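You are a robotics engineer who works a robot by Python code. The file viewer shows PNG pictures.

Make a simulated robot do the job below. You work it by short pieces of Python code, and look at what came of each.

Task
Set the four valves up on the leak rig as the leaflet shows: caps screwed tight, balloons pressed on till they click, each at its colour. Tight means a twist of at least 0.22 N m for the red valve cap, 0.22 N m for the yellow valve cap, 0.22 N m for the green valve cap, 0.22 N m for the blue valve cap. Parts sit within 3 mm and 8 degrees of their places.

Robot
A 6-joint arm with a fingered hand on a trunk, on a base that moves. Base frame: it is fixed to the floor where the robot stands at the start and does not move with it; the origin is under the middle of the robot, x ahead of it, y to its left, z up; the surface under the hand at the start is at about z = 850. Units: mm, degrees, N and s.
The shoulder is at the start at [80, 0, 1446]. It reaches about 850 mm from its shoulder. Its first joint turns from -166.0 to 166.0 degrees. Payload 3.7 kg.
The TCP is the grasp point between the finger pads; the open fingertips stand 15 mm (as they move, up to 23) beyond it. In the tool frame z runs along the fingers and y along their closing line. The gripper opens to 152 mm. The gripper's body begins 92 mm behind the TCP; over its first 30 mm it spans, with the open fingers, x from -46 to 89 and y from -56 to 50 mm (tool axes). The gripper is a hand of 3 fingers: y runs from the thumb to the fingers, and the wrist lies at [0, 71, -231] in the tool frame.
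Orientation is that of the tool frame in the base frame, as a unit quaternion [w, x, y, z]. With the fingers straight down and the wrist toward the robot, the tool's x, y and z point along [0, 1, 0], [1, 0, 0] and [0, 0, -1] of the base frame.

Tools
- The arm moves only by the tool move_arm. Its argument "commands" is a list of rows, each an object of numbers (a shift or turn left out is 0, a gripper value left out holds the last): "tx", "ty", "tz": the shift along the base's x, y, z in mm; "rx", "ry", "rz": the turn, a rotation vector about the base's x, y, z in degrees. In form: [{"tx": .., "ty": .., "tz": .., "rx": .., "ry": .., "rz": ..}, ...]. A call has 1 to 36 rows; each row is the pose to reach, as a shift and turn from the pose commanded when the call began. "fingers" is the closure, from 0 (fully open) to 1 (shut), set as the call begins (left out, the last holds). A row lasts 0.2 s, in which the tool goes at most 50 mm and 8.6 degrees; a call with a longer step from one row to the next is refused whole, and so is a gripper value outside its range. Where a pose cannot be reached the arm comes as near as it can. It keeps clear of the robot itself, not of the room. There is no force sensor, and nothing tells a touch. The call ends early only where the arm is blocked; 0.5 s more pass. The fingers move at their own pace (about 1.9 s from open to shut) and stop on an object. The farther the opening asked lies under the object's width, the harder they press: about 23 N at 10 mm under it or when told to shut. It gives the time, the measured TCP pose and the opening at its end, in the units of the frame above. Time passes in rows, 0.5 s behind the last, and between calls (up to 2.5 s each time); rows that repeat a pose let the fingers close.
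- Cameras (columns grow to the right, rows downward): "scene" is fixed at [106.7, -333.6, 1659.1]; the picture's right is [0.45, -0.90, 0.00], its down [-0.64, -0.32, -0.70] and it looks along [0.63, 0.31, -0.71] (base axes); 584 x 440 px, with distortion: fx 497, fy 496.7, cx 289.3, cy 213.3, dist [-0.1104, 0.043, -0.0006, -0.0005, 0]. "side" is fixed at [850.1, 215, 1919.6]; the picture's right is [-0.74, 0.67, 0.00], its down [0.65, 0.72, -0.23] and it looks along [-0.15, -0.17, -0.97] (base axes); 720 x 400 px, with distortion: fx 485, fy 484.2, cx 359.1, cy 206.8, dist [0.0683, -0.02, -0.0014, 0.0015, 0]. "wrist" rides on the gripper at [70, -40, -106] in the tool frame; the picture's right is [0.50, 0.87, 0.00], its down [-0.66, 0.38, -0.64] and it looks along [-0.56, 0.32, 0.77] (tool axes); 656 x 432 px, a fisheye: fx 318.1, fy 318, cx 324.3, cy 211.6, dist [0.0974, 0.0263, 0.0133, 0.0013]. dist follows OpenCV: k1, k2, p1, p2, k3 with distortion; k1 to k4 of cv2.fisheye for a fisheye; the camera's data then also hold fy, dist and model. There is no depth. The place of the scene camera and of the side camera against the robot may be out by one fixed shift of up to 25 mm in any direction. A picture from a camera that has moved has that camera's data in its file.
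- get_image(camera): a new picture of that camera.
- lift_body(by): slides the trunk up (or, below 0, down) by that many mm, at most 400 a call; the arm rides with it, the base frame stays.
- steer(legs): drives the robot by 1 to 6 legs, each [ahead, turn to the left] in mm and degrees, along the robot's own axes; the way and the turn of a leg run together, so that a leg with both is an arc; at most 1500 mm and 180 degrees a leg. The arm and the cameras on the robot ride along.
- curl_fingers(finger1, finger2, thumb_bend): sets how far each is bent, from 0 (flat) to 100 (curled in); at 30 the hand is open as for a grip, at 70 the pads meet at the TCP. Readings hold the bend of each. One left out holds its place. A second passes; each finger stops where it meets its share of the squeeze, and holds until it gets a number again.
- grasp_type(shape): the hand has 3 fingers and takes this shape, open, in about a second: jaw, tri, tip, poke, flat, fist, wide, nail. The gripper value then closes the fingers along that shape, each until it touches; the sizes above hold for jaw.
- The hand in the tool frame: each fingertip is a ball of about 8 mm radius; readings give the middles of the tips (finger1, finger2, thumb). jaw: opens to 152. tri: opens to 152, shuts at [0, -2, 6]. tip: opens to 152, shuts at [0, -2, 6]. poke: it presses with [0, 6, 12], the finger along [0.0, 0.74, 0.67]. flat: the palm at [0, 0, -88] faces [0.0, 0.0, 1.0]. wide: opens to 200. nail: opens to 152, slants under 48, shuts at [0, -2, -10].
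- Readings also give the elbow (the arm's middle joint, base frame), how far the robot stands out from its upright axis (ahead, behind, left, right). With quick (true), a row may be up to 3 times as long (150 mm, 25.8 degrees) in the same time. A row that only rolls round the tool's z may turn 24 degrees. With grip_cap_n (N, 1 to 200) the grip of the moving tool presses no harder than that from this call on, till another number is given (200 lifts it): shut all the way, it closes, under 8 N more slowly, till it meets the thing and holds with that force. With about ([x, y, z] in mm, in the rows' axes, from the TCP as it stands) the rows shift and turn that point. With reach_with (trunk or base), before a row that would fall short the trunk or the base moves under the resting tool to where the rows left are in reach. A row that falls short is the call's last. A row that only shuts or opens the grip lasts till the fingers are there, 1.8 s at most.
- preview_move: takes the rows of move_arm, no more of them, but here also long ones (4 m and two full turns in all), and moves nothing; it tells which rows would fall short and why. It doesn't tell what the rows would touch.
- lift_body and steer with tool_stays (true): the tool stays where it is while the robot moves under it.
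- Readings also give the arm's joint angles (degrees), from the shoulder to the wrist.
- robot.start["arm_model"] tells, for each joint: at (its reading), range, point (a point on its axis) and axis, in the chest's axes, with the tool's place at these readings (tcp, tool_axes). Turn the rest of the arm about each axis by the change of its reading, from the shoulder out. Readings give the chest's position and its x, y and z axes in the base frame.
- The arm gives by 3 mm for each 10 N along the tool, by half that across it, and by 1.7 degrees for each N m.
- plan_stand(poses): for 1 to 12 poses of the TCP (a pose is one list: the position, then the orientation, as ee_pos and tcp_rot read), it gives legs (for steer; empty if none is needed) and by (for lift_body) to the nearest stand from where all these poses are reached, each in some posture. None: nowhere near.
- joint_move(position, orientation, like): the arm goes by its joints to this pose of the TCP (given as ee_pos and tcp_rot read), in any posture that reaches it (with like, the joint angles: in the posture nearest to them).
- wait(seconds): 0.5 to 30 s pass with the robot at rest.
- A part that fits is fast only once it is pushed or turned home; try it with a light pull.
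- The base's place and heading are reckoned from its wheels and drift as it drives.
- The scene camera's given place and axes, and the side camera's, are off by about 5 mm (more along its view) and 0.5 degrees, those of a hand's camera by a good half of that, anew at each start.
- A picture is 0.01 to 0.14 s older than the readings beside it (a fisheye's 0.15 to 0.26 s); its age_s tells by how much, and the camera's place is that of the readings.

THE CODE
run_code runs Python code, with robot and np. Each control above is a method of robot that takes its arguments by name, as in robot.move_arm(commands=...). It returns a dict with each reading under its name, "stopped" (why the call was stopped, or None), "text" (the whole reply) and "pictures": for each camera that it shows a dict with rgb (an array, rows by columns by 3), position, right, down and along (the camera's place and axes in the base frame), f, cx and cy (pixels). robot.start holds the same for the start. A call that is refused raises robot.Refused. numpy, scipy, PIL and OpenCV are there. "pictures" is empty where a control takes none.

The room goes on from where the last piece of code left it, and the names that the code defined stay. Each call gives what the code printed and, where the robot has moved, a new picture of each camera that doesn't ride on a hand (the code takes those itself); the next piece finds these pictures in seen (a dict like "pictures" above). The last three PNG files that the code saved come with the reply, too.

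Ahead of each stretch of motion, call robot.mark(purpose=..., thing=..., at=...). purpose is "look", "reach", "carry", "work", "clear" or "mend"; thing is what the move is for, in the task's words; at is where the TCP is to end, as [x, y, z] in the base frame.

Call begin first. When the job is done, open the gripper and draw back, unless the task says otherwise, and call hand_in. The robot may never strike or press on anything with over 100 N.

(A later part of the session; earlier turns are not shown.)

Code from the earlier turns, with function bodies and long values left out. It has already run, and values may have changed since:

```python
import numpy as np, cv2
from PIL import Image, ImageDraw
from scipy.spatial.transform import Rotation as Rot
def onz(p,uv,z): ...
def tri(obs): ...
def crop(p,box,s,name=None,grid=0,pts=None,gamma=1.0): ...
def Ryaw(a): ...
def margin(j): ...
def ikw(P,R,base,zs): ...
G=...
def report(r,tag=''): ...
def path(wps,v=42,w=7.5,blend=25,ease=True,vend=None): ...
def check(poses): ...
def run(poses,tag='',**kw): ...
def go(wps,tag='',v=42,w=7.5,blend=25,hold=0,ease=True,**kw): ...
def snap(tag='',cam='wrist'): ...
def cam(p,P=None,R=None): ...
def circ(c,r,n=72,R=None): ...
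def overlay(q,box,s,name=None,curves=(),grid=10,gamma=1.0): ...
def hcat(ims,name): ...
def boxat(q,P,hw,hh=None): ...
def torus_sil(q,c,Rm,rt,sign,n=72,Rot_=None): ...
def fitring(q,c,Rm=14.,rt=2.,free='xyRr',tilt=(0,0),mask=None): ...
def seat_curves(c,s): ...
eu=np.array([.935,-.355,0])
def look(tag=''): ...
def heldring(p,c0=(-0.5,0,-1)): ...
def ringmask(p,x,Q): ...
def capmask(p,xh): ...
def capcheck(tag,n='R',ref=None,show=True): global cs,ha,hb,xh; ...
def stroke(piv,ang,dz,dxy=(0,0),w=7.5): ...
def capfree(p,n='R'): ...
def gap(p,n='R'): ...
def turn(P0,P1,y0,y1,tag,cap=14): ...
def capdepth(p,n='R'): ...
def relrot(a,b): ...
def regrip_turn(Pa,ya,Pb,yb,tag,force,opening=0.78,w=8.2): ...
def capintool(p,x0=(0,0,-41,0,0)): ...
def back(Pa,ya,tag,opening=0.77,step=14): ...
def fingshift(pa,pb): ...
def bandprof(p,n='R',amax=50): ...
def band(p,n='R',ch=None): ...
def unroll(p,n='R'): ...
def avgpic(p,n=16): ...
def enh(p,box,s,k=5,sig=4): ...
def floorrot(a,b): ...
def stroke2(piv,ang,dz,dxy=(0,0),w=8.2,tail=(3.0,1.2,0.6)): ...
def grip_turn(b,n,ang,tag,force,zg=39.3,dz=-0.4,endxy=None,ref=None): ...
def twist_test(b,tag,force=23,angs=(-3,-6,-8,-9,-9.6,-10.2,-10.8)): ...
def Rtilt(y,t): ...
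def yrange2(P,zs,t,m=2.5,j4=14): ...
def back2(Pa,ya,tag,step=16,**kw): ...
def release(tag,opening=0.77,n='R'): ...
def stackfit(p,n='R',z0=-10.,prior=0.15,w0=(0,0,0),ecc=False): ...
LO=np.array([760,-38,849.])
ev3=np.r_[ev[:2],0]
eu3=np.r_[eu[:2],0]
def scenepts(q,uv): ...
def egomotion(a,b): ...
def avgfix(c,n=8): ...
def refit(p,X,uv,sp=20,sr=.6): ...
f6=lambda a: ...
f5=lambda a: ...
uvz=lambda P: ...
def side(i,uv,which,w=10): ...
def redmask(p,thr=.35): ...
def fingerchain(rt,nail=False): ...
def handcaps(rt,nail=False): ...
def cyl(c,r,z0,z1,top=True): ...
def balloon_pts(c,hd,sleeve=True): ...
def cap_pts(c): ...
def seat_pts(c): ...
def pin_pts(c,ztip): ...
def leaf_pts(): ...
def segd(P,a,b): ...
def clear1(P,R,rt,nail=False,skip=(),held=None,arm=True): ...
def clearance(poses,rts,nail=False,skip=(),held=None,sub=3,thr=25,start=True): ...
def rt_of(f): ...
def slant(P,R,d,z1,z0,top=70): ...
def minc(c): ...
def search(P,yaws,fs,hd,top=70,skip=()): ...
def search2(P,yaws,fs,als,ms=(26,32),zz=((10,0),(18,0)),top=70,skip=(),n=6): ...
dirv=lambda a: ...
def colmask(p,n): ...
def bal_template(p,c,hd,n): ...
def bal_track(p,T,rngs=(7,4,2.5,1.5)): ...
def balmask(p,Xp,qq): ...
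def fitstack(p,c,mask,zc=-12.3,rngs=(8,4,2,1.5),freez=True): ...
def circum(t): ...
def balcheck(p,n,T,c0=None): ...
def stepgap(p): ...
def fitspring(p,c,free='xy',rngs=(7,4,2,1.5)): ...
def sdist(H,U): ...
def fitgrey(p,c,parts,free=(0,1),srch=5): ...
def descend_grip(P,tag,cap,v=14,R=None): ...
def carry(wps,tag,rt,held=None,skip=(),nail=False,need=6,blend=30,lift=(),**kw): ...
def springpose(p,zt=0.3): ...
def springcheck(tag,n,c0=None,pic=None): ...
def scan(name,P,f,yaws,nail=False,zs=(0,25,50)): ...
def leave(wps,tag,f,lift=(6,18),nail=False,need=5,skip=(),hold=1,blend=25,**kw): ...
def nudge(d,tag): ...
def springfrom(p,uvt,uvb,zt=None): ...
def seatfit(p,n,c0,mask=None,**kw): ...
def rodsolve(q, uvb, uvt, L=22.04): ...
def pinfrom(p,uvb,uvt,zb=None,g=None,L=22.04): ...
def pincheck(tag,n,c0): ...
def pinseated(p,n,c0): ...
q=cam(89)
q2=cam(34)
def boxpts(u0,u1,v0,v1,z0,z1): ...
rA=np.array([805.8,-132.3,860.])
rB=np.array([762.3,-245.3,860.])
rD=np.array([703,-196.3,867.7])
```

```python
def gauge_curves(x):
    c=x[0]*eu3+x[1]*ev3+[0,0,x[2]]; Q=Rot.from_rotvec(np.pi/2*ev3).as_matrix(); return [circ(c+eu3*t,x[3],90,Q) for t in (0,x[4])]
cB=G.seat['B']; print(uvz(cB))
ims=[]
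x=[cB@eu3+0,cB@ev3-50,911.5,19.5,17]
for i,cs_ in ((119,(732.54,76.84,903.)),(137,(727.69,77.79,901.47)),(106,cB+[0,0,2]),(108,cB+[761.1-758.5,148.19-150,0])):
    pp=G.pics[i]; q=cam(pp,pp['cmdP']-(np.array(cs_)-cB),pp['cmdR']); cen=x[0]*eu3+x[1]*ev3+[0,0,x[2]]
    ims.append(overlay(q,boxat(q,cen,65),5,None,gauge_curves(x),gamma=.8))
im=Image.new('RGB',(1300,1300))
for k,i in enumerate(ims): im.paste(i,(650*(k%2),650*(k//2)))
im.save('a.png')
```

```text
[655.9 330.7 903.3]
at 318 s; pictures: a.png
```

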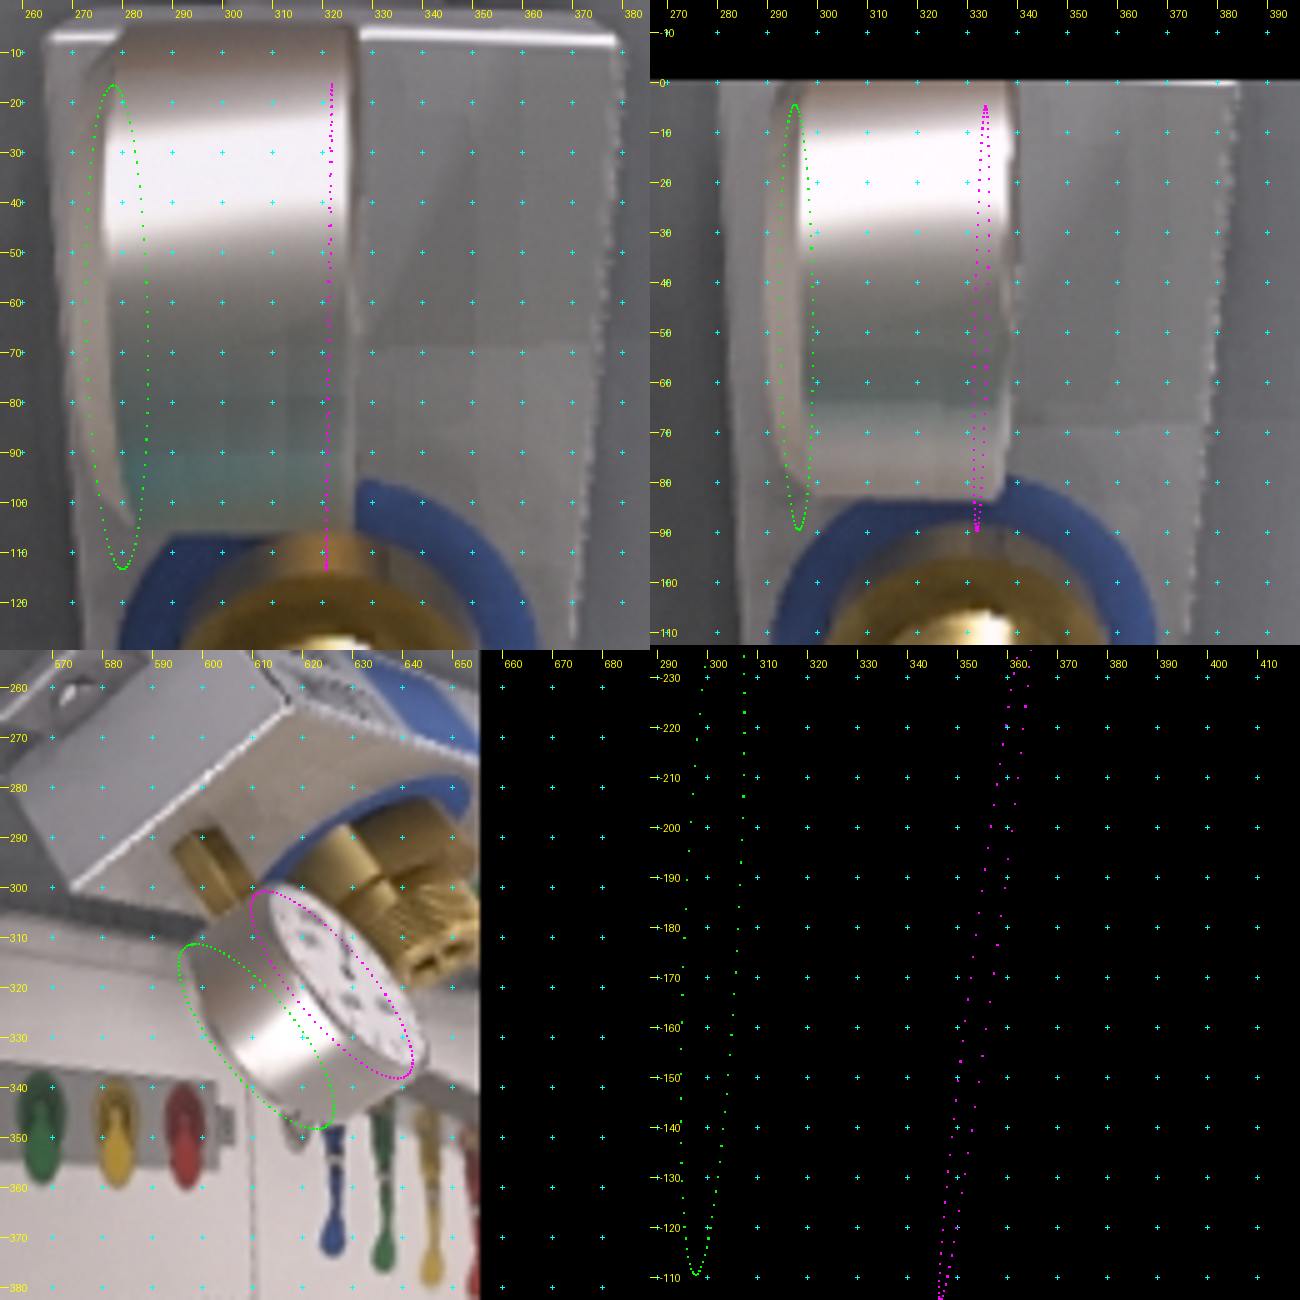

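```python
Qg=Rot.from_rotvec(np.pi/2*ev3).as_matrix(); gc=cB-53.3*ev3+[0,0,8.3]
G.obs['gauge']=np.concatenate([circ(gc,19.9,60,Qg)+eu3*t for t in np.linspace(-2.2,18,8)])
scan('seatB',G.seat['B']+[0,0,-13.6],.73,(110,115,142,146,150,154,158),nail=True,zs=(0,20,40,60))
PA=rA-[0,0,1.7]; res=[]
keep=G.obs; G.obs={k:v for k,v in keep.items() if k in ('leaf','blk1','balG','capG','blk2')}; L=G.obs['leaf']; G.obs['leaf']=L[(L-LO)@ev3<40]
for y in (124,127,130):
    for al in (200,225,250,275):
        for sl in (.25,.4,.55):
            ps=[(PA+np.r_[dirv(al)[:2]*sl*max(z-14,0),z],Ryaw(y)) for z in (0,14,40,70,100,130)]
            c=clearance(ps,rt_of(.72),True,held=[((0,0,-2),(0,0,-3),18)],start=False,sub=4); res.append((minc(c),sorted(v[0] for v in c.values())[1],y,al,sl,{k:v for k,v in c.items() if v[0]<16}))
G.obs=keep; res.sort(key=lambda r:-r[0]-.3*r[1])
for r in res[:6]: print(r)
```

```text
seatB 110 jm 11 {'gauge': (-1.6, 'th3'), 'seatG': (11.8, 'f22'), 'pinG': (12.1, 'f21'), 'pinB': (14.0, 'f23'), 'sprB': (14.4, 'f13'), 'sprG': (14.6, 'f22')}
seatB 115 jm 14 {'gauge': (1.6, 'th3'), 'pinG': (7.3, 'f22'), 'seatG': (8.8, 'f22'), 'sprG': (10.5, 'f22'), 'pinB': (14.0, 'f23'), 'sprB': (14.4, 'f23')}
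seatB 142 jm 29 {'pinG': (6.0, 'f22'), 'seatG': (8.1, 'f22'), 'sprG': (8.1, 'f22'), 'gauge': (13.7, 'f13'), 'pinB': (14.0, 'f13'), 'sprB': (14.4, 'f23')}
seatB 146 jm 31 {'pinG': (9.6, 'f22'), 'seatG': (10.2, 'f22'), 'sprG': (11.0, 'f22'), 'gauge': (11.7, 'f13'), 'pinB': (14.0, 'f13'), 'sprB': (14.4, 'f23')}
seatB 150 jm 33 {'gauge': (9.6, 'f13'), 'seatG': (12.9, 'f22'), 'pinG': (13.6, 'f22'), 'pinB': (14.0, 'th3'), 'sprG': (14.3, 'f22'), 'sprB': (14.4, 'th3')}
seatB 154 jm 30 {'gauge': (7.5, 'f13'), 'pinB': (14.0, 'th3'), 'sprB': (14.4, 'th3')}
seatB 158 jm 26 {'gauge': (5.5, 'f13'), 'pinB': (14.0, 'th3'), 'sprB': (14.4, 'f13')}
(8.3, 9.1, 130, 250, 0.4, {'balG': (8.3, 'th2', 0), 'blk1': (9.1, 'f13', 0), 'leaf': (10.1, 'f21', 2), 'capG': (13.6, 'held', 2)})
(8.3, 9.1, 130, 275, 0.4, {'balG': (8.3, 'th2', 0), 'blk1': (9.1, 'f13', 0), 'leaf': (12.2, 'f21', 2)})
(8.3, 9.1, 130, 275, 0.55, {'balG': (8.3, 'th2', 0), 'blk1': (9.1, 'f13', 0), 'capG': (10.9, 'f13', 2), 'leaf': (13.4, 'f21', 0)})
(8.3, 9.0, 130, 225, 0.55, {'balG': (8.3, 'th2', 0), 'leaf': (9.0, 'f21', 1), 'blk1': (9.1, 'f13', 0), 'capG': (10.5, 'held', 2)})
(6.9, 11.1, 127, 250, 0.4, {'blk1': (6.9, 'f13', 0), 'balG': (11.1, 'th2', 0), 'leaf': (12.0, 'f21', 2), 'capG': (13.6, 'held', 2)})
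(6.9, 11.1, 127, 275, 0.4, {'blk1': (6.9, 'f13', 0), 'balG': (11.1, 'th2', 0), 'leaf': (14.5, 'f21', 2)})
at 318 s; pictures: none, as the robot has not moved
```

```python
robot.mark(purpose='reach',thing='O-ring',at=(rB-[0,0,1.7]).tolist())
leave([(G.P+[-2,-2,56],130),((705,-45,982),120)],'off pinB',.7,hold=0,lift=(8,26),blend=18)
print(clearance([(G.P,G.R)],84,start=False,thr=60))
r=robot.grasp_type(shape='nail'); report(r,'nail')
ps=path([((745,-205,975),98),(rB+[0,0,85],93),(rB+[0,0,6],93)],v=32,blend=25)
rts=[max(rt_of(.71),84-8*max(k-.5,0)) for k in range(len(ps))]; c=clearance(ps,rts,True,thr=25); print(len(ps),check(ps).min(),c); assert minc(c)>6
run(ps,'to ringB',fingers=.71); p=look('at ringB'); q=cam(p)
x,e,n=fitring(q,rB.copy(),15.4,2.42,free='xyz'); print(x,e,n)
crop(p,(0,0,656,432),2,'a.png',gamma=.8,grid=50)
```

```text
7 joint margin 16.0 {'pinB': (16.7, 'f23', 1)}
off pinB t=319.6 cmd=[705. -45. 982.] yaw=120.0 meas-cmd=[-0.5 -1.1  1.1] drot=[-0.09, 0.33, 0.13] open=46.1 stopped=None
    j [10.1, 4.4, 0.0, 116.4, -33.2, -95.7, -133.6] tips [[26.1, 16.5, 6.4], [-27.0, 16.0, 5.5], [0.2, -30.8, 5.8]] bend [58.0, 58.0, 58.0] zs 1447.8
{'gauge': (39.5, 'f23', 0), 'pinB': (47.7, 'f23', 0)}
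nail t=320.5 cmd=[705. -45. 982.] yaw=120.0 meas-cmd=[-0.2 -1.1  1.5] drot=[-0.31, 0.27, 0.27] open=142.6 stopped=None
    j [10.0, 4.5, 0.0, 116.4, -33.3, -95.7, -133.6] tips [[72.6, 42.4, 6.7], [-72.0, 41.6, 7.5], [0.3, -83.3, 6.0]] bend [30.0, 30.0, 33.0] zs 1447.8
11 20.0 {'capG': (10.0, 'f22', 10), 'blk2': (14.4, 'f12', 10), 'pegR': (21.5, 'f22', 10), 'balB': (22.0, 'th2', 10)}
to ringB t=323.3 cmd=[ 762.3 -245.3  866. ] yaw=93.0 meas-cmd=[ 3.  -0.9  1.7] drot=[0.0, 0.0, 0.09] open=45.8 stopped=None
    j [35.3, 27.2, 0.0, 57.1, -37.1, -66.3, -110.8] tips [[25.3, 14.5, -9.7], [-25.3, 15.4, -11.0], [-0.1, -31.7, -8.7]] bend [64.0, 64.0, 49.0] zs 1447.8
   rest rd-cmd [ 2.6 -0.8  1.7] [0.   0.   0.09] fk-cmd [ 3.18 -0.77  3.02] open 42.6 [[26.3, 15.4, -10.5], [-26.5, 14.7, -9.7], [-0.5, -30.5, -9.3]]
pic 141 wrist at ringB
[ 759.89 -244.91  859.8    15.4     2.42    0.      0.  ] 0.1918872680349677 144
at 324 s; pictures: scene, side, a.png
```

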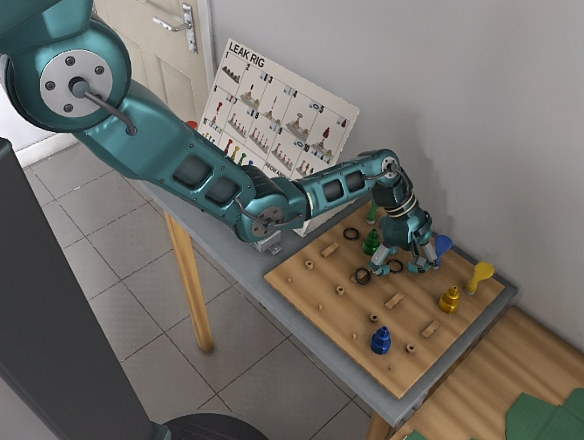

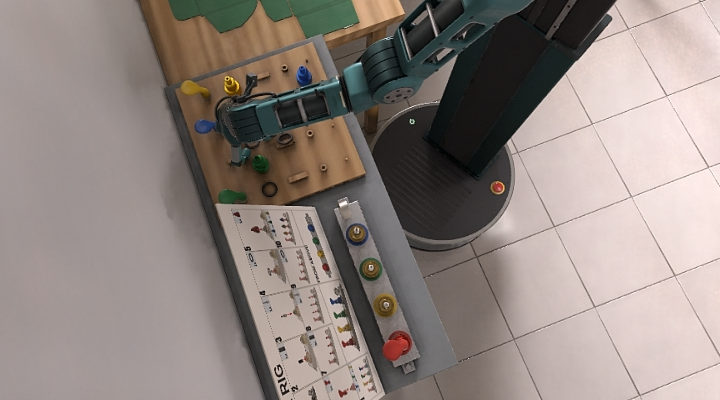

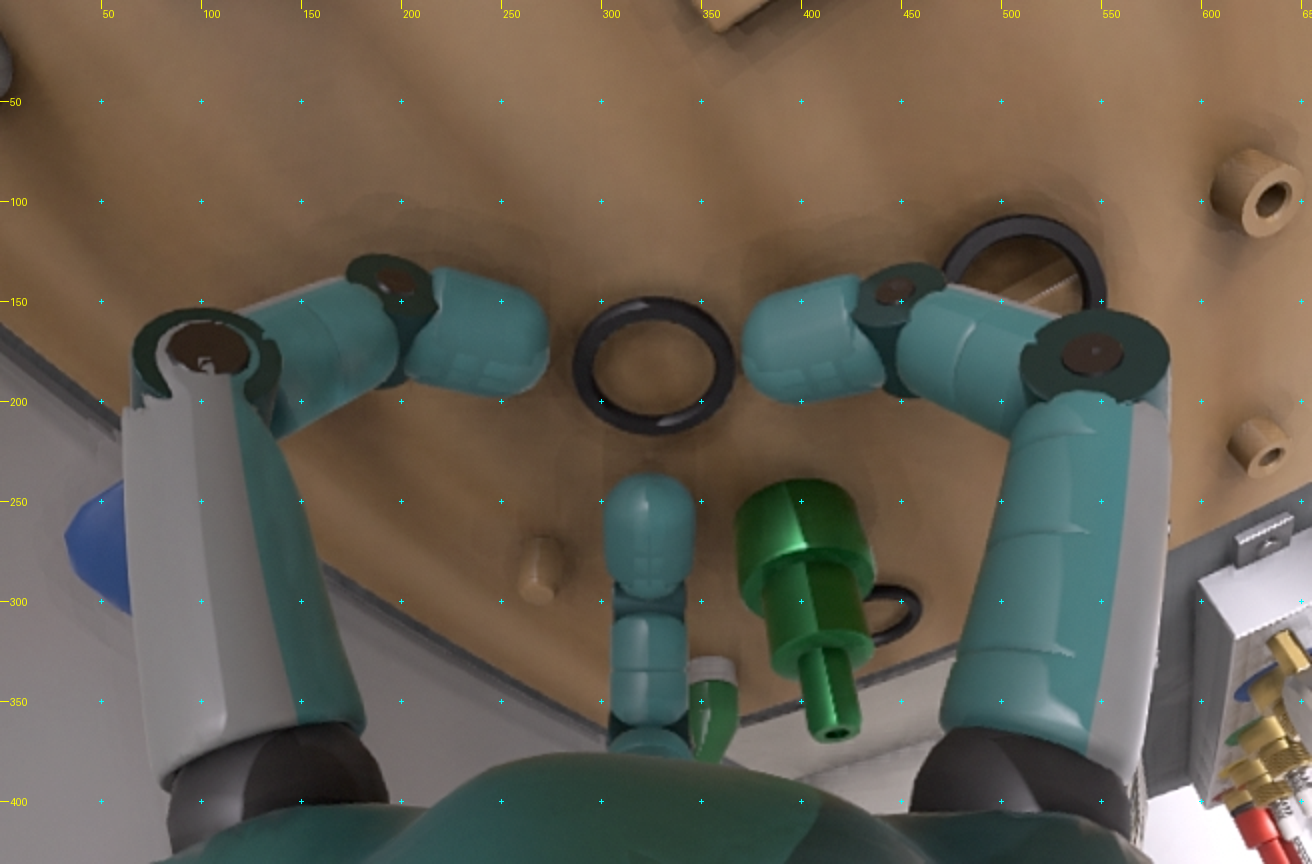

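```python
def ringgrab(x,tag,R=None):
    P1=np.array([x[0],x[1],x[2]-3.5]); d=P1-G.P
    run([(G.P+d*[.8,.8,.45],G.R),(G.P+d*[1,1,.85],G.R),(P1,G.R)],tag+' touch')
    run([(G.P.copy(),G.R)],tag+' grip',fingers=1.0,grip_cap_n=5); p=snap(tag+' grip'); print(np.round(fitring(cam(p),np.array(x[:3])-[0,0,1.5],15.4,2.42,free='xyzab')[0]-np.r_[G.P,0,0,0,0],2)); return p
p=ringgrab(x,'ringB'); hcat([crop(G.pics[i],(260,140,390,260),5,gamma=.7) for i in (33,p['id'])],'a.png')
```

```text
ringB touch t=324.6 cmd=[ 759.9 -244.9  856.3] yaw=93.0 meas-cmd=[ 2.4 -0.9  3.5] drot=[-0.11, -0.12, 0.09] open=43.6 stopped=None
    j [35.4, 27.1, 0.0, 55.4, -37.7, -64.7, -109.7] tips [[26.3, 15.4, -10.5], [-26.5, 14.7, -9.7], [-0.1, -29.5, -8.8]] bend [63.0, 63.0, 50.0] zs 1446.4
ringB grip t=325.3 cmd=[ 759.9 -244.9  856.3] yaw=93.0 meas-cmd=[ 3.3 -2.1  3.8] drot=[-0.23, -0.12, -0.02] open=34.0 stopped=None
    j [35.5, 27.1, 0.0, 55.4, -37.8, -64.6, -109.6] tips [[20.5, 12.5, -10.6], [-20.4, 12.0, -10.5], [-0.2, -24.4, -10.5]] bend [67.0, 67.0, 54.0] zs 1445.5
pic 142 wrist ringB grip
[-0.18  0.7   2.66 15.4   2.42  0.29  0.72]
at 325 s; pictures: scene, side, a.png
```

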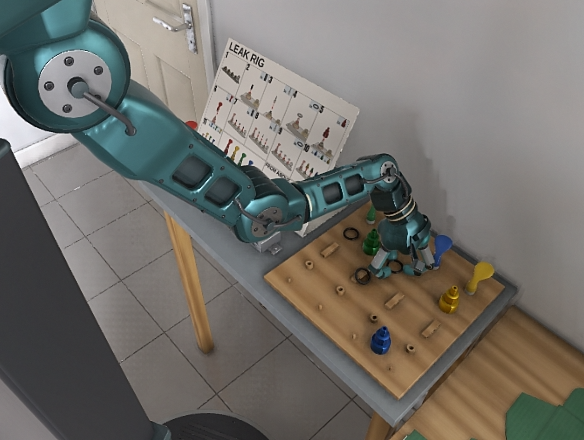

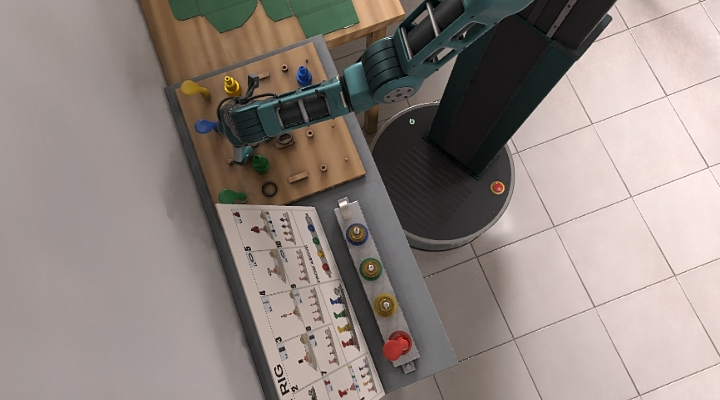

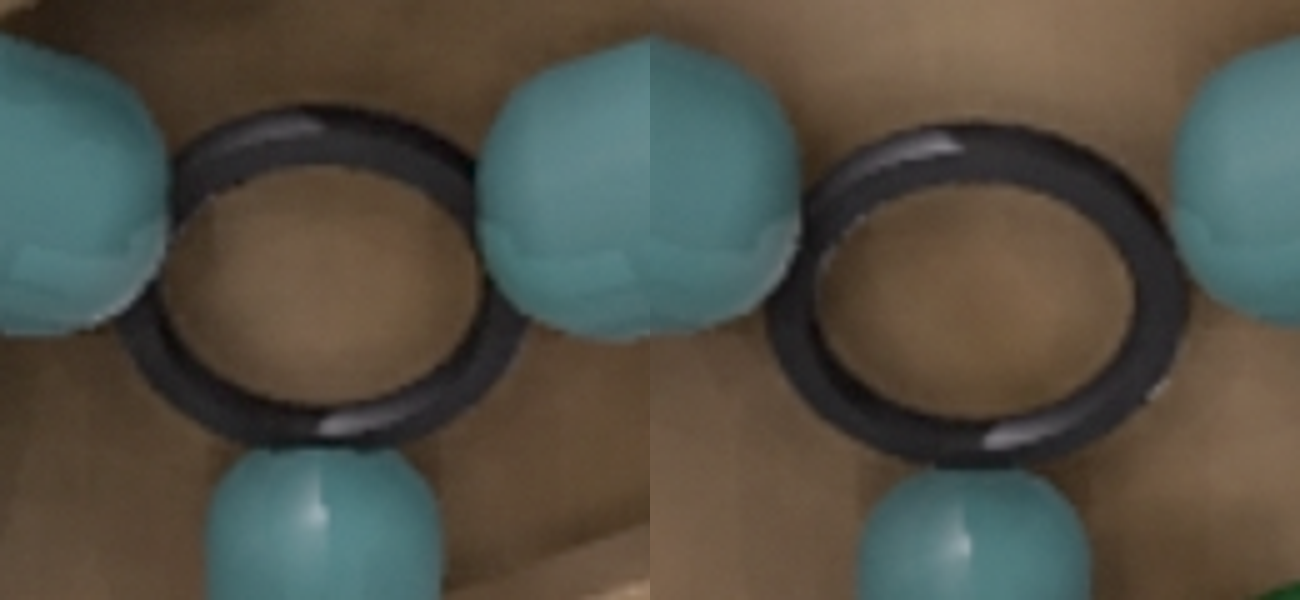

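```python
p=look('ringB grip rest'); print(np.round(fitring(cam(p),G.P+[0,0,2.],15.4,2.42,free='xyzab')[0]-np.r_[G.P,0,0,0,0],2))
hcat([crop(G.pics[i],(260,140,390,260),5,gamma=.7) for i in (33,p['id'])],'a.png')
```

```text
rest rd-cmd [ 3.31 -1.69  3.5 ] [-0.11 -0.12 -0.02] fk-cmd [ 3.35 -2.03  2.  ] open 29.8 [[19.4, 11.0, -10.8], [-19.1, 11.4, -10.3], [0.1, -22.8, -10.3]]
pic 143 wrist ringB grip rest
[-1.35 -0.1   1.88 15.4   2.42  0.19  0.66]
at 326 s; pictures: scene, side, a.png
```

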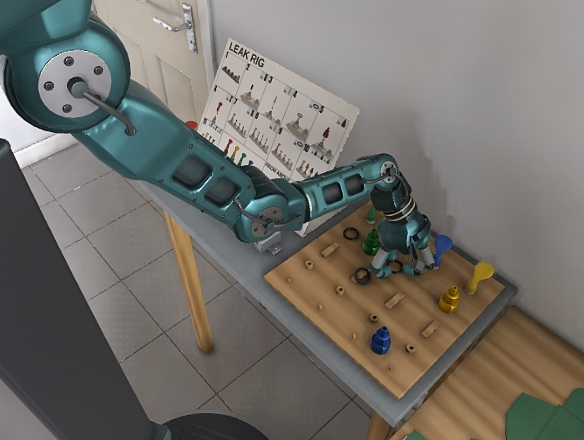

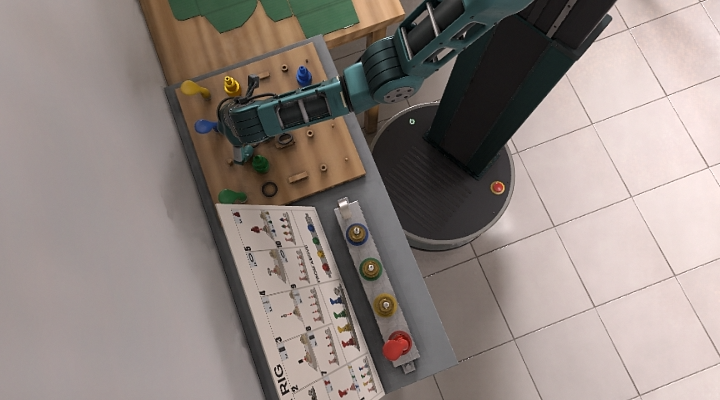

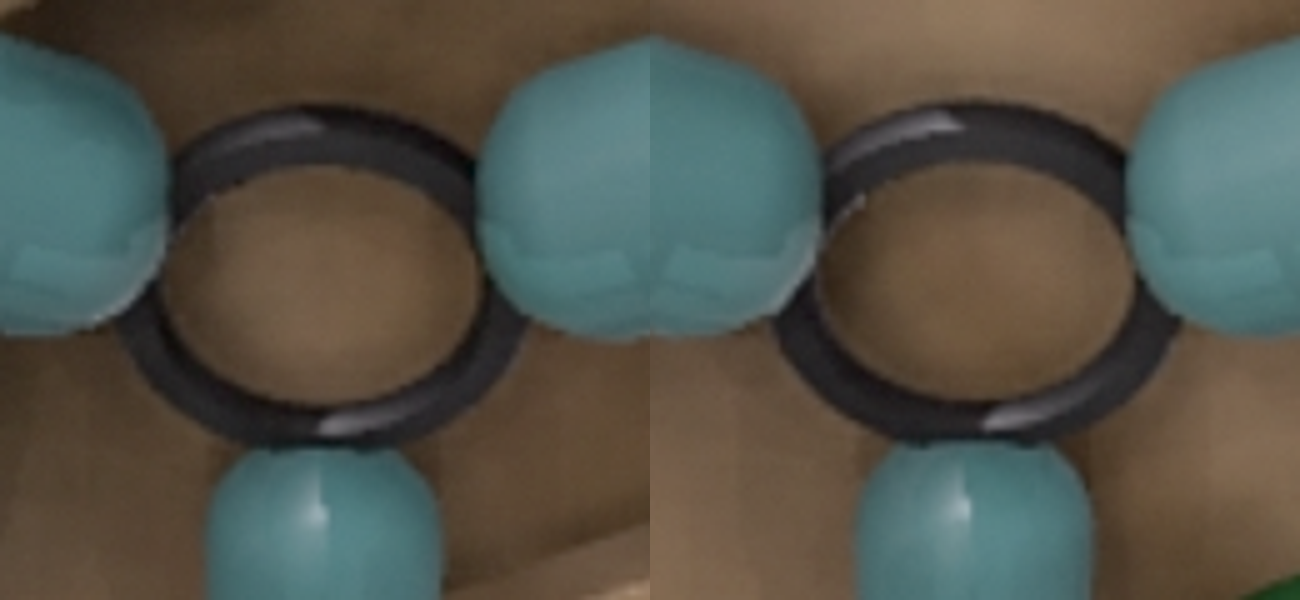

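```python
HR=[(tuple(15.4*dirv(a)+[0,0,-1.7]),tuple(15.4*dirv(a+45)+[0,0,-1.7]),3.4) for a in range(0,360,45)]
def ringcheck(tag,n,c0,show=True):
    p=look(tag); rb,ra,x,Q,e,k=heldring(p); m=ringmask(p,x,Q)
    c=seatfit(p,n,c0,mask=m,use=(0,1,2),extra=[(5.8,0,23),(2,23,45)])
    print(' ring in tool',np.round(rb,2),round(e,2),k,'tilt',np.round(x[5:],1),'ring - seat',np.round(x[:3]-c,2))
    q=cam(p); hcat([overlay(q,(262,85,388,250),5,None,seat_curves(c,G.ss)[:2]+[circ(c,12.4,50),torus_sil(q,x[:3],15.4,2.42,-1,72,Q)],gamma=.7),crop(p,(262,85,388,250),5,gamma=.7)],'a.png')
    return p,c,rb,ra,x
Ph=G.seat['Y']+[0,0,31]
robot.mark(purpose='carry',thing='O-ring',at=(G.seat['Y']+[0,0,-14]).tolist())
carry([(G.P+[-6,0,92],97),((690,-60,975),125),((735,150,975),152),(Ph+[-3,-5,40],160),(Ph,160)],'ringB to Y',23,HR,nail=True,lift=(8,16,24),blend=16)
p,c,rb,ra,x=ringcheck('ring over Y','Y',G.seat['Y'])
```

```text
19 joint margin 22.0 {'pinY': (7.3, 'held', 17), 'capG': (8.3, 'f22', 0), 'blk2': (10.9, 'f12', 0), 'sprY': (20.8, 'held', 18)}
ringB to Y t=330.1 cmd=[787.4 225.4 934.5] yaw=160.0 meas-cmd=[ 1.7  0.4 -0.7] drot=[-0.07, 0.09, -0.2] open=29.6 stopped=None
    j [-24.1, 21.3, 0.0, 81.5, -31.3, -77.7, -128.2] tips [[20.2, 11.1, -10.5], [-19.1, 11.4, -10.3], [0.1, -22.8, -10.3]] bend [69.0, 69.0, 54.0] zs 1446.2
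   rest rd-cmd [ 1.6  0.  -0.6] [-0.07  0.09 -0.36] fk-cmd [ 3.57 -0.47 -0.59] open 28.9 [[18.6, 11.1, -9.8], [-18.7, 11.1, -10.8], [0.1, -22.8, -10.3]]
pic 144 wrist ring over Y
 seat [784.99 224.98 905.04] (0.19, 120)
 ring in tool [ 0.89 -0.1  -1.71] 0.16 91 tilt [-0.2  0.6] ring - seat [ 2.2  -0.45 31.17]
at 331 s; pictures: scene, side, a.png
```

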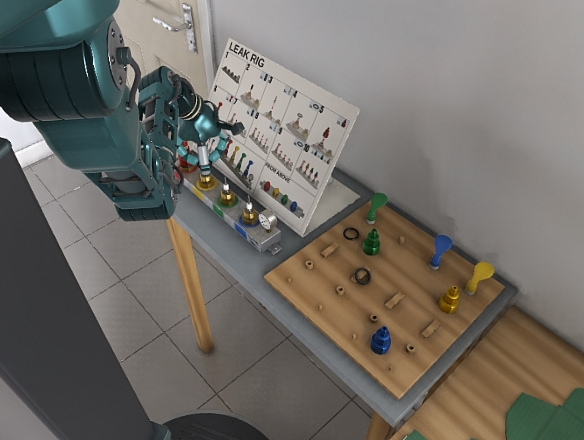

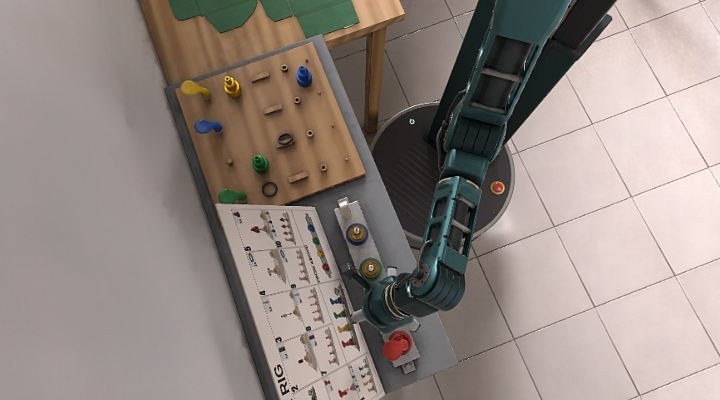

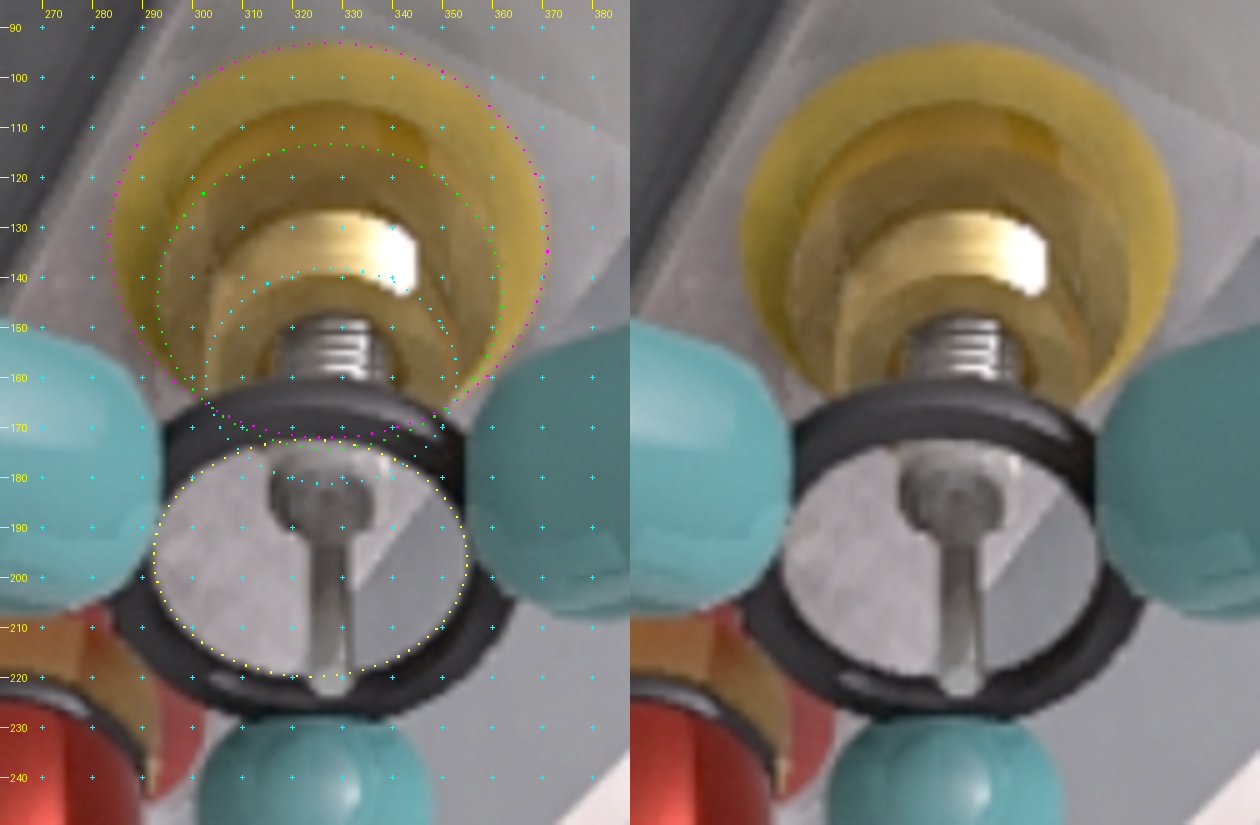

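```python
d=c+[0,0,4.5]-x[:3]; go([(G.P+[d[0],d[1],-10],None),(G.P+d,None)],'ring above Y',v=12,blend=4); p,c,rb,ra,x=ringcheck('ring above Y','Y',c)
```

```text
ring above Y t=332.0 cmd=[785.2 225.8 907.8] yaw=160.0 meas-cmd=[ 1.6 -1.9 -0. ] drot=[-0.13, 0.19, 0.05] open=28.9 stopped=None
    j [-24.2, 20.3, 0.0, 77.3, -31.9, -73.1, -125.6] tips [[18.6, 11.1, -9.8], [-18.7, 11.1, -10.8], [0.1, -22.8, -10.3]] bend [69.0, 69.0, 54.0] zs 1446.2
   rest rd-cmd [ 1.5  -2.05 -0.03] [-0.13  0.19  0.05] fk-cmd [ 2.42 -0.95  0.29] open 28.9 [[18.6, 11.1, -9.8], [-18.7, 11.1, -10.8], [0.1, -22.8, -10.3]]
pic 145 wrist ring above Y
 seat [786.57 225.55 905.41] (0.15, 72)
 ring in tool [ 0.97 -0.29 -1.21] 0.23 90 tilt [2.5 0.8] ring - seat [-1.43 -0.7   3.63]
at 332 s; pictures: scene, side, a.png
```

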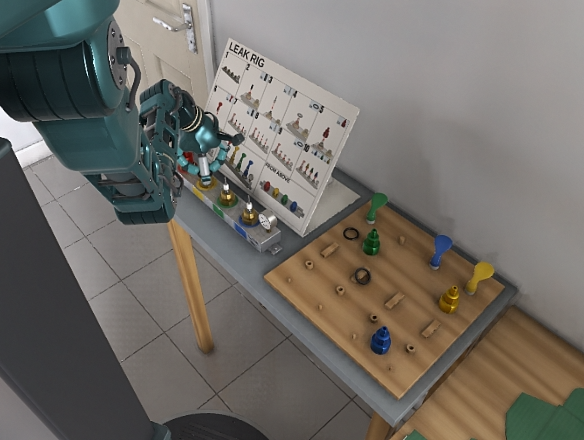

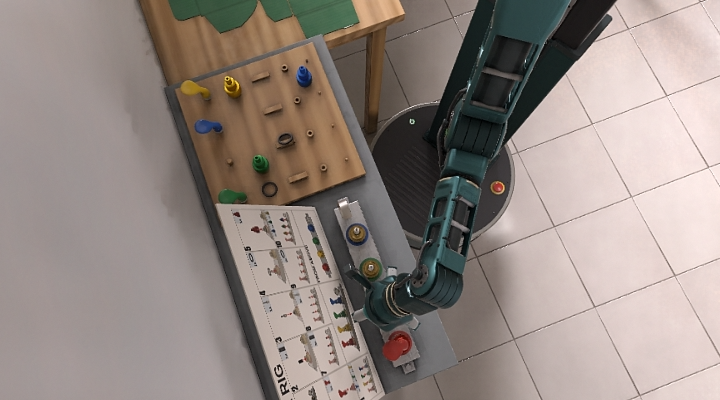

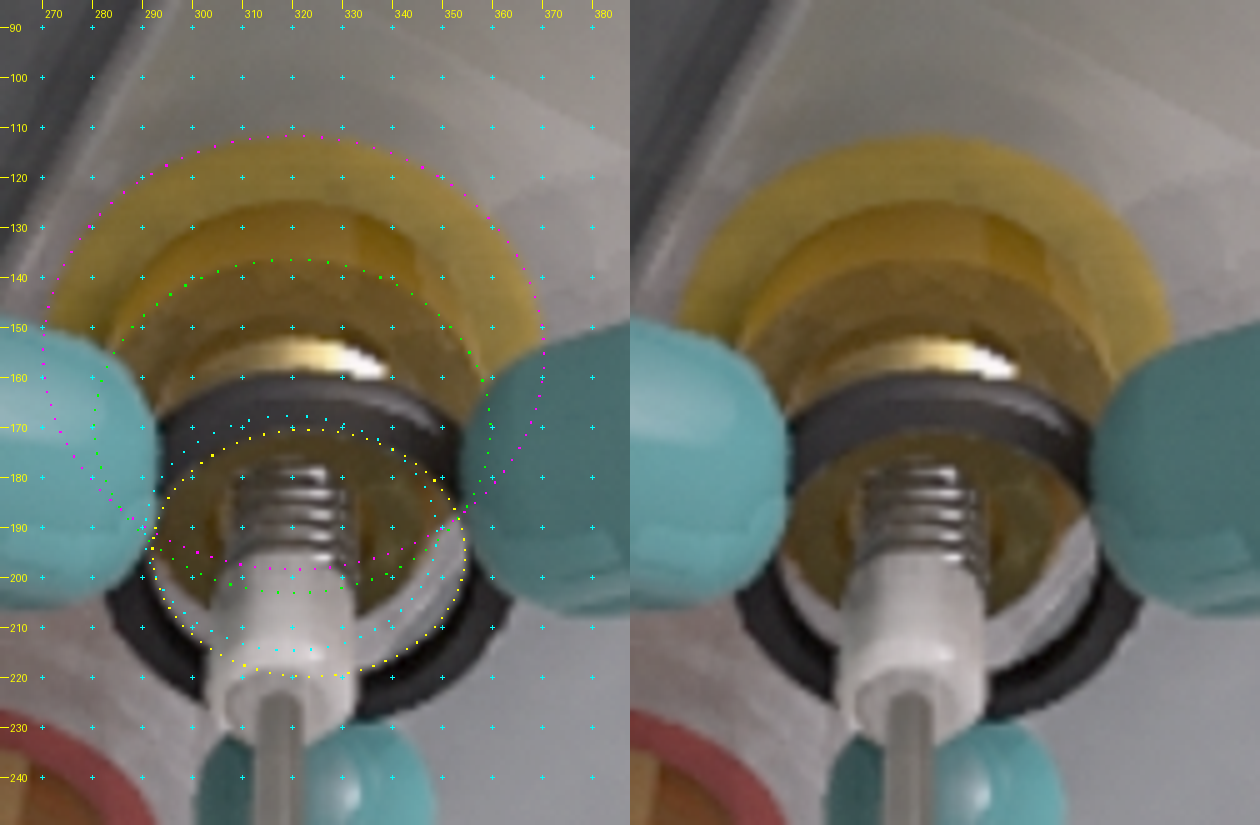

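```python
import inspect
P1=G.P+np.array([1.3,0.7,0]); Pend=np.array([P1[0],P1[1],891.5])
robot.mark(purpose='carry',thing='O-ring onto the yellow seat',at=Pend.tolist())
rows=[(G.P+[1.1,0.6,-0.6],G.R),(P1+[0,0,-2],G.R),(P1+[0,0,-5],G.R),(P1+[0,0,-9],G.R),(P1+[0,0,-13],G.R),(Pend,G.R)]
r=run(rows,'ring onY')
p=look('ring onY'); rb,ra,x,Q,e,k=heldring(p); print(rb,x,e,k)
hcat([crop(p,(262,85,388,250),5,gamma=.7)],'a.png')
```

```text
ring onY t=334.2 cmd=[786.5 226.5 891.5] yaw=160.0 meas-cmd=[ 2.  -1.5  0.8] drot=[-0.13, 0.19, 0.05] open=28.8 stopped=None
    j [-24.2, 20.8, 0.0, 73.1, -32.5, -70.0, -123.6] tips [[18.6, 11.1, -9.8], [-18.6, 11.0, -9.9], [0.1, -22.8, -10.3]] bend [69.0, 69.0, 54.0] zs 1446.2
   rest rd-cmd [ 2.   -1.45  0.7 ] [-0.13  0.19  0.05] fk-cmd [ 2.74 -0.35  0.84] open 28.8 [[18.6, 11.1, -9.8], [-18.6, 11.0, -9.9], [0.1, -22.8, -10.3]]
pic 146 wrist ring onY
[ 1.97 -0.91 -2.33] [786.68 224.39 893.83  15.4    2.42  -2.84  -0.13] 0.29555124837181257 75
at 335 s; pictures: scene, side, a.png
```

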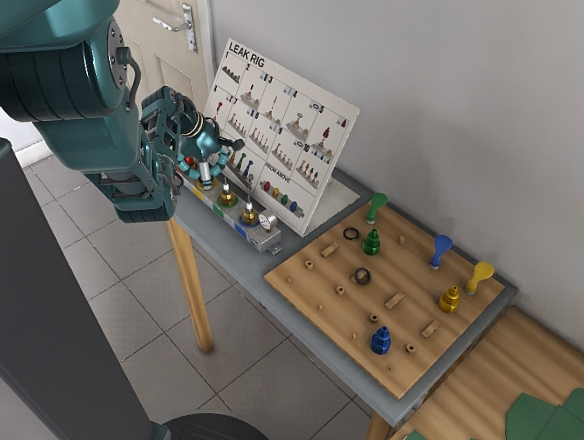

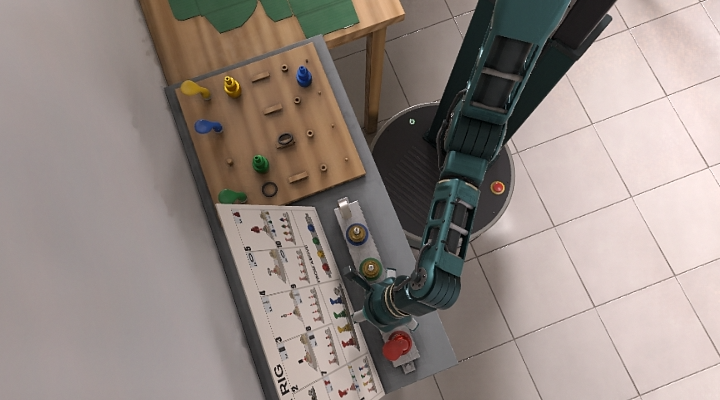

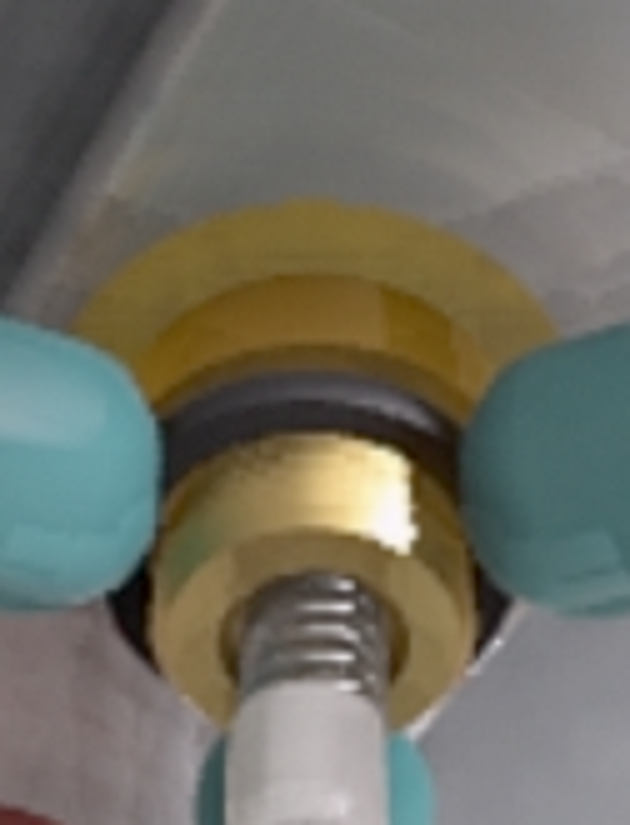

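```python
hcat([crop(G.pics[37],(262,85,388,250),5,gamma=.7),crop(G.pics[146],(262,85,388,250),5,gamma=.7)],'a.png')
print(heldring(G.pics[37])[0], G.ss)
```

```text
[  1.    -7.83 -20.27] [ 24.82 -27.97  18.39 -15.8   11.64   7.28]
at 335 s; pictures: a.png
```

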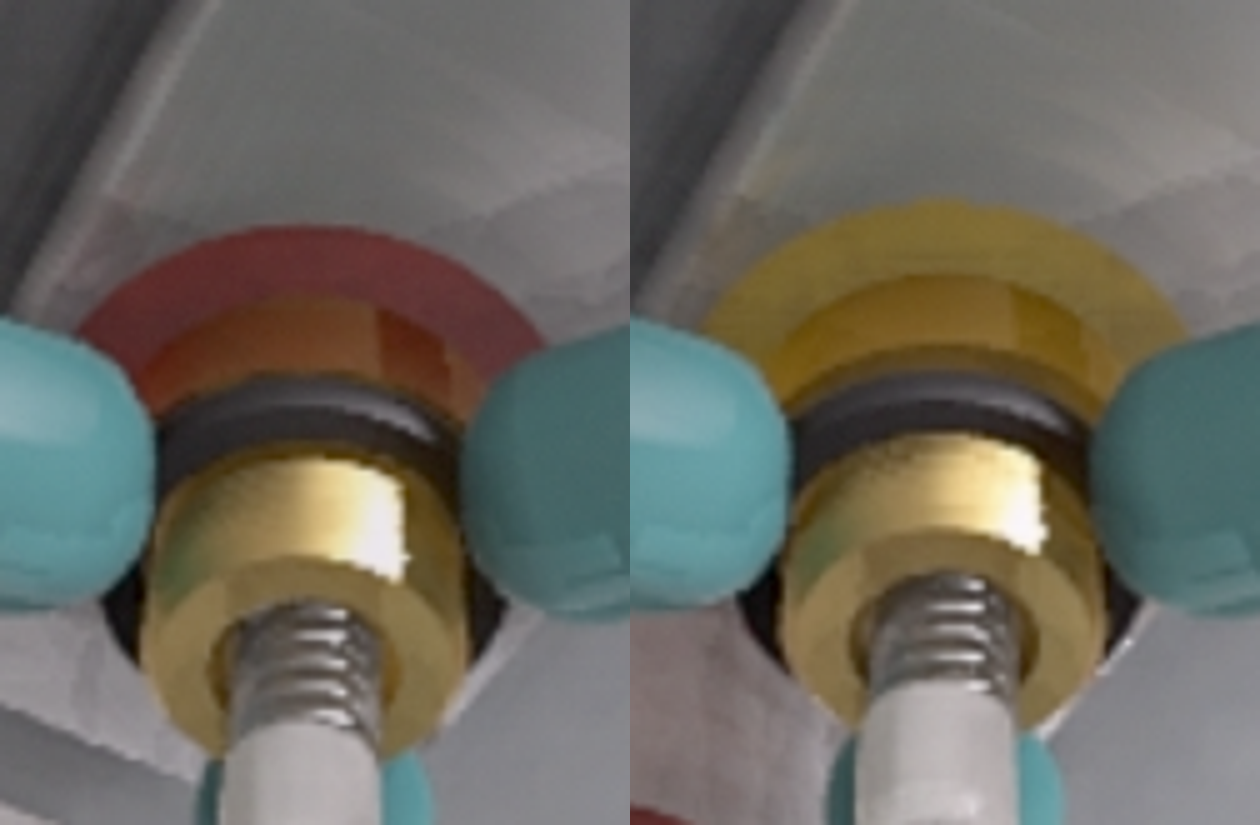

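```python
Pl=G.P+[0,0,-1.5]
run([(Pl,G.R)],'ring down Y')
robot.mark(purpose='clear',thing='O-ring on the yellow seat',at=Pl.tolist())
run([(G.P.copy(),G.R)],'rel ringY',fingers=0.72)
p=look('rel ringY')
hcat([crop(p,(242,85,408,270),5,gamma=.7)],'a.png')
def slantA(h): return np.array(rA)+np.r_[dirv(270)[:2]*0.42*max(0,h-14),h]
print(rA,dirv(270),slantA(100))
P0=G.P.copy()
wps=[(P0+[0,0,78],Ryaw(160)),(np.array([735,120,990.]),Ryaw(150)),(np.array([735,-90,990.]),Ryaw(135)),(slantA(95),Ryaw(129)),(slantA(14),Ryaw(129)),(slantA(6),Ryaw(129))]
ps=path(wps,blend=25); print(len(ps),check(ps).min(),clearance(ps[2:],rt_of(.71),True,(),thr=20,start=False))
```

```text
ring down Y t=335.4 cmd=[786.5 226.5 890. ] yaw=160.0 meas-cmd=[ 0.6 -1.2  0.8] drot=[-0.13, 0.19, 0.05] open=28.8 stopped=None
    j [-24.2, 20.6, 0.0, 73.2, -32.6, -69.9, -123.5] tips [[18.6, 11.1, -9.8], [-18.6, 11.0, -9.9], [0.1, -22.8, -10.3]] bend [69.0, 69.0, 54.0] zs 1446.2
rel ringY t=336.5 cmd=[786.5 226.5 890. ] yaw=160.0 meas-cmd=[ 0.6 -1.3  0.8] drot=[-0.13, 0.19, 0.05] open=40.9 stopped=None
    j [-24.2, 20.6, 0.0, 73.2, -32.6, -69.9, -123.5] tips [[25.1, 14.2, -9.7], [-24.4, 15.1, -10.1], [-0.1, -28.5, -10.1]] bend [64.0, 64.0, 50.0] zs 1446.2
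   rest rd-cmd [ 0.6  -1.35  0.8 ] [-0.13  0.19  0.05] fk-cmd [ 1.68 -1.34  0.89] open 40.7 [[25.1, 14.2, -9.7], [-24.4, 15.1, -10.1], [-0.1, -28.5, -10.1]]
pic 147 wrist rel ringY
[ 805.8 -132.3  860. ] [-0. -1.  0.] [ 805.8  -168.42  960.  ]
16 20.0 {'balG': (9.8, 'th2', 12), 'blk1': (11.9, 'f13', 12), 'leaf': (12.3, 'f21', 10), 'capG': (18.5, 'f13', 10)}
at 337 s; pictures: scene, side, a.png
```

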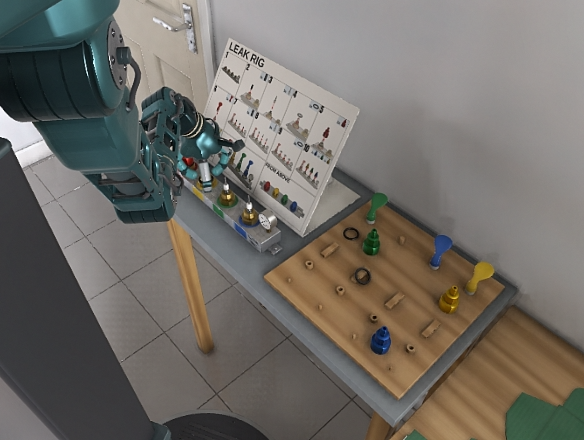

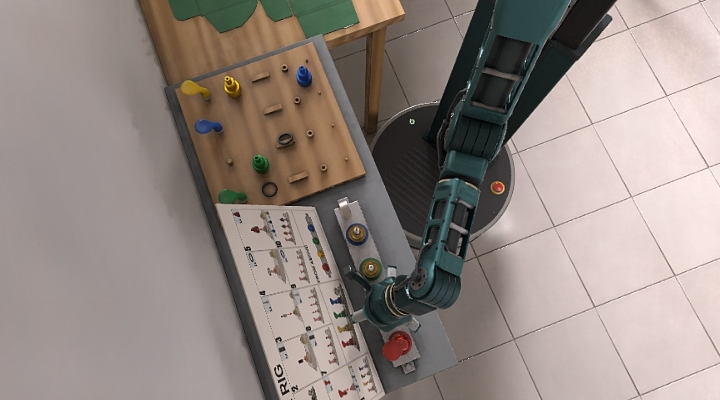

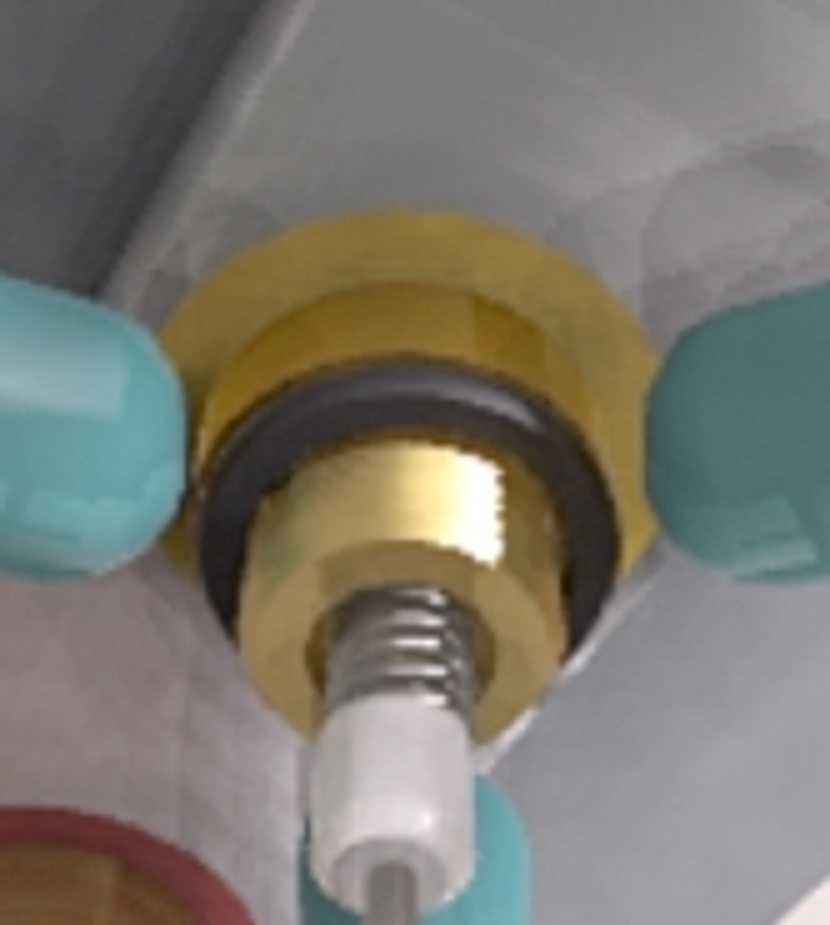

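```python
robot.mark(purpose='reach',thing='O-ring for the green seat',at=slantA(6).tolist())
print(np.round([q[0] for q in ps],0).tolist())
run(ps,'to ringA',fingers=0.71)
p=look('at ringA'); q=cam(p)
x=fitring(q,np.array(rA),15.4,2.42,free='xy'); print(x[0],x[1:] if len(x)<4 else x[1]); x=x[0]
hcat([overlay(q,(232,85,418,270),5,None,[torus_sil(q,x[:3],15.4,2.42,-1,72,np.eye(3)),torus_sil(q,x[:3],15.4,2.42,1,72,np.eye(3))],gamma=.7)],'a.png')
```

```text
[[786.0, 227.0, 910.0], [786.0, 226.0, 951.0], [773.0, 199.0, 974.0], [756.0, 163.0, 981.0], [739.0, 126.0, 988.0], [735.0, 86.0, 990.0], [735.0, 46.0, 990.0], [735.0, 5.0, 990.0], [735.0, -36.0, 990.0], [736.0, -76.0, 990.0], [754.0, -111.0, 981.0], [780.0, -139.0, 968.0], [804.0, -160.0, 946.0], [806.0, -147.0, 908.0], [806.0, -135.0, 880.0], [806.0, -132.0, 866.0]]
to ringA t=340.7 cmd=[ 805.8 -132.3  866. ] yaw=129.0 meas-cmd=[ 2.3 -1.6  1.5] drot=[-0.04, 0.11, 0.01] open=43.2 stopped=None
    j [22.9, 20.0, 0.0, 68.7, -26.4, -57.6, -136.2] tips [[26.0, 15.4, -9.8], [-25.4, 14.6, -10.0], [0.6, -30.1, -10.3]] bend [63.0, 63.0, 50.0] zs 1446.2
   rest rd-cmd [ 2.1 -1.6  1.7] [0.   0.   0.01] fk-cmd [ 2.5  -0.07  0.07] open 43.2 [[26.0, 15.4, -9.8], [-25.4, 14.6, -10.0], [0.6, -30.1, -10.3]]
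pic 148 wrist at ringA
[ 803.99 -132.03  860.     15.4     2.42    0.      0.  ] (0.39258302324392547, 144)
at 341 s; pictures: scene, side, a.png
```

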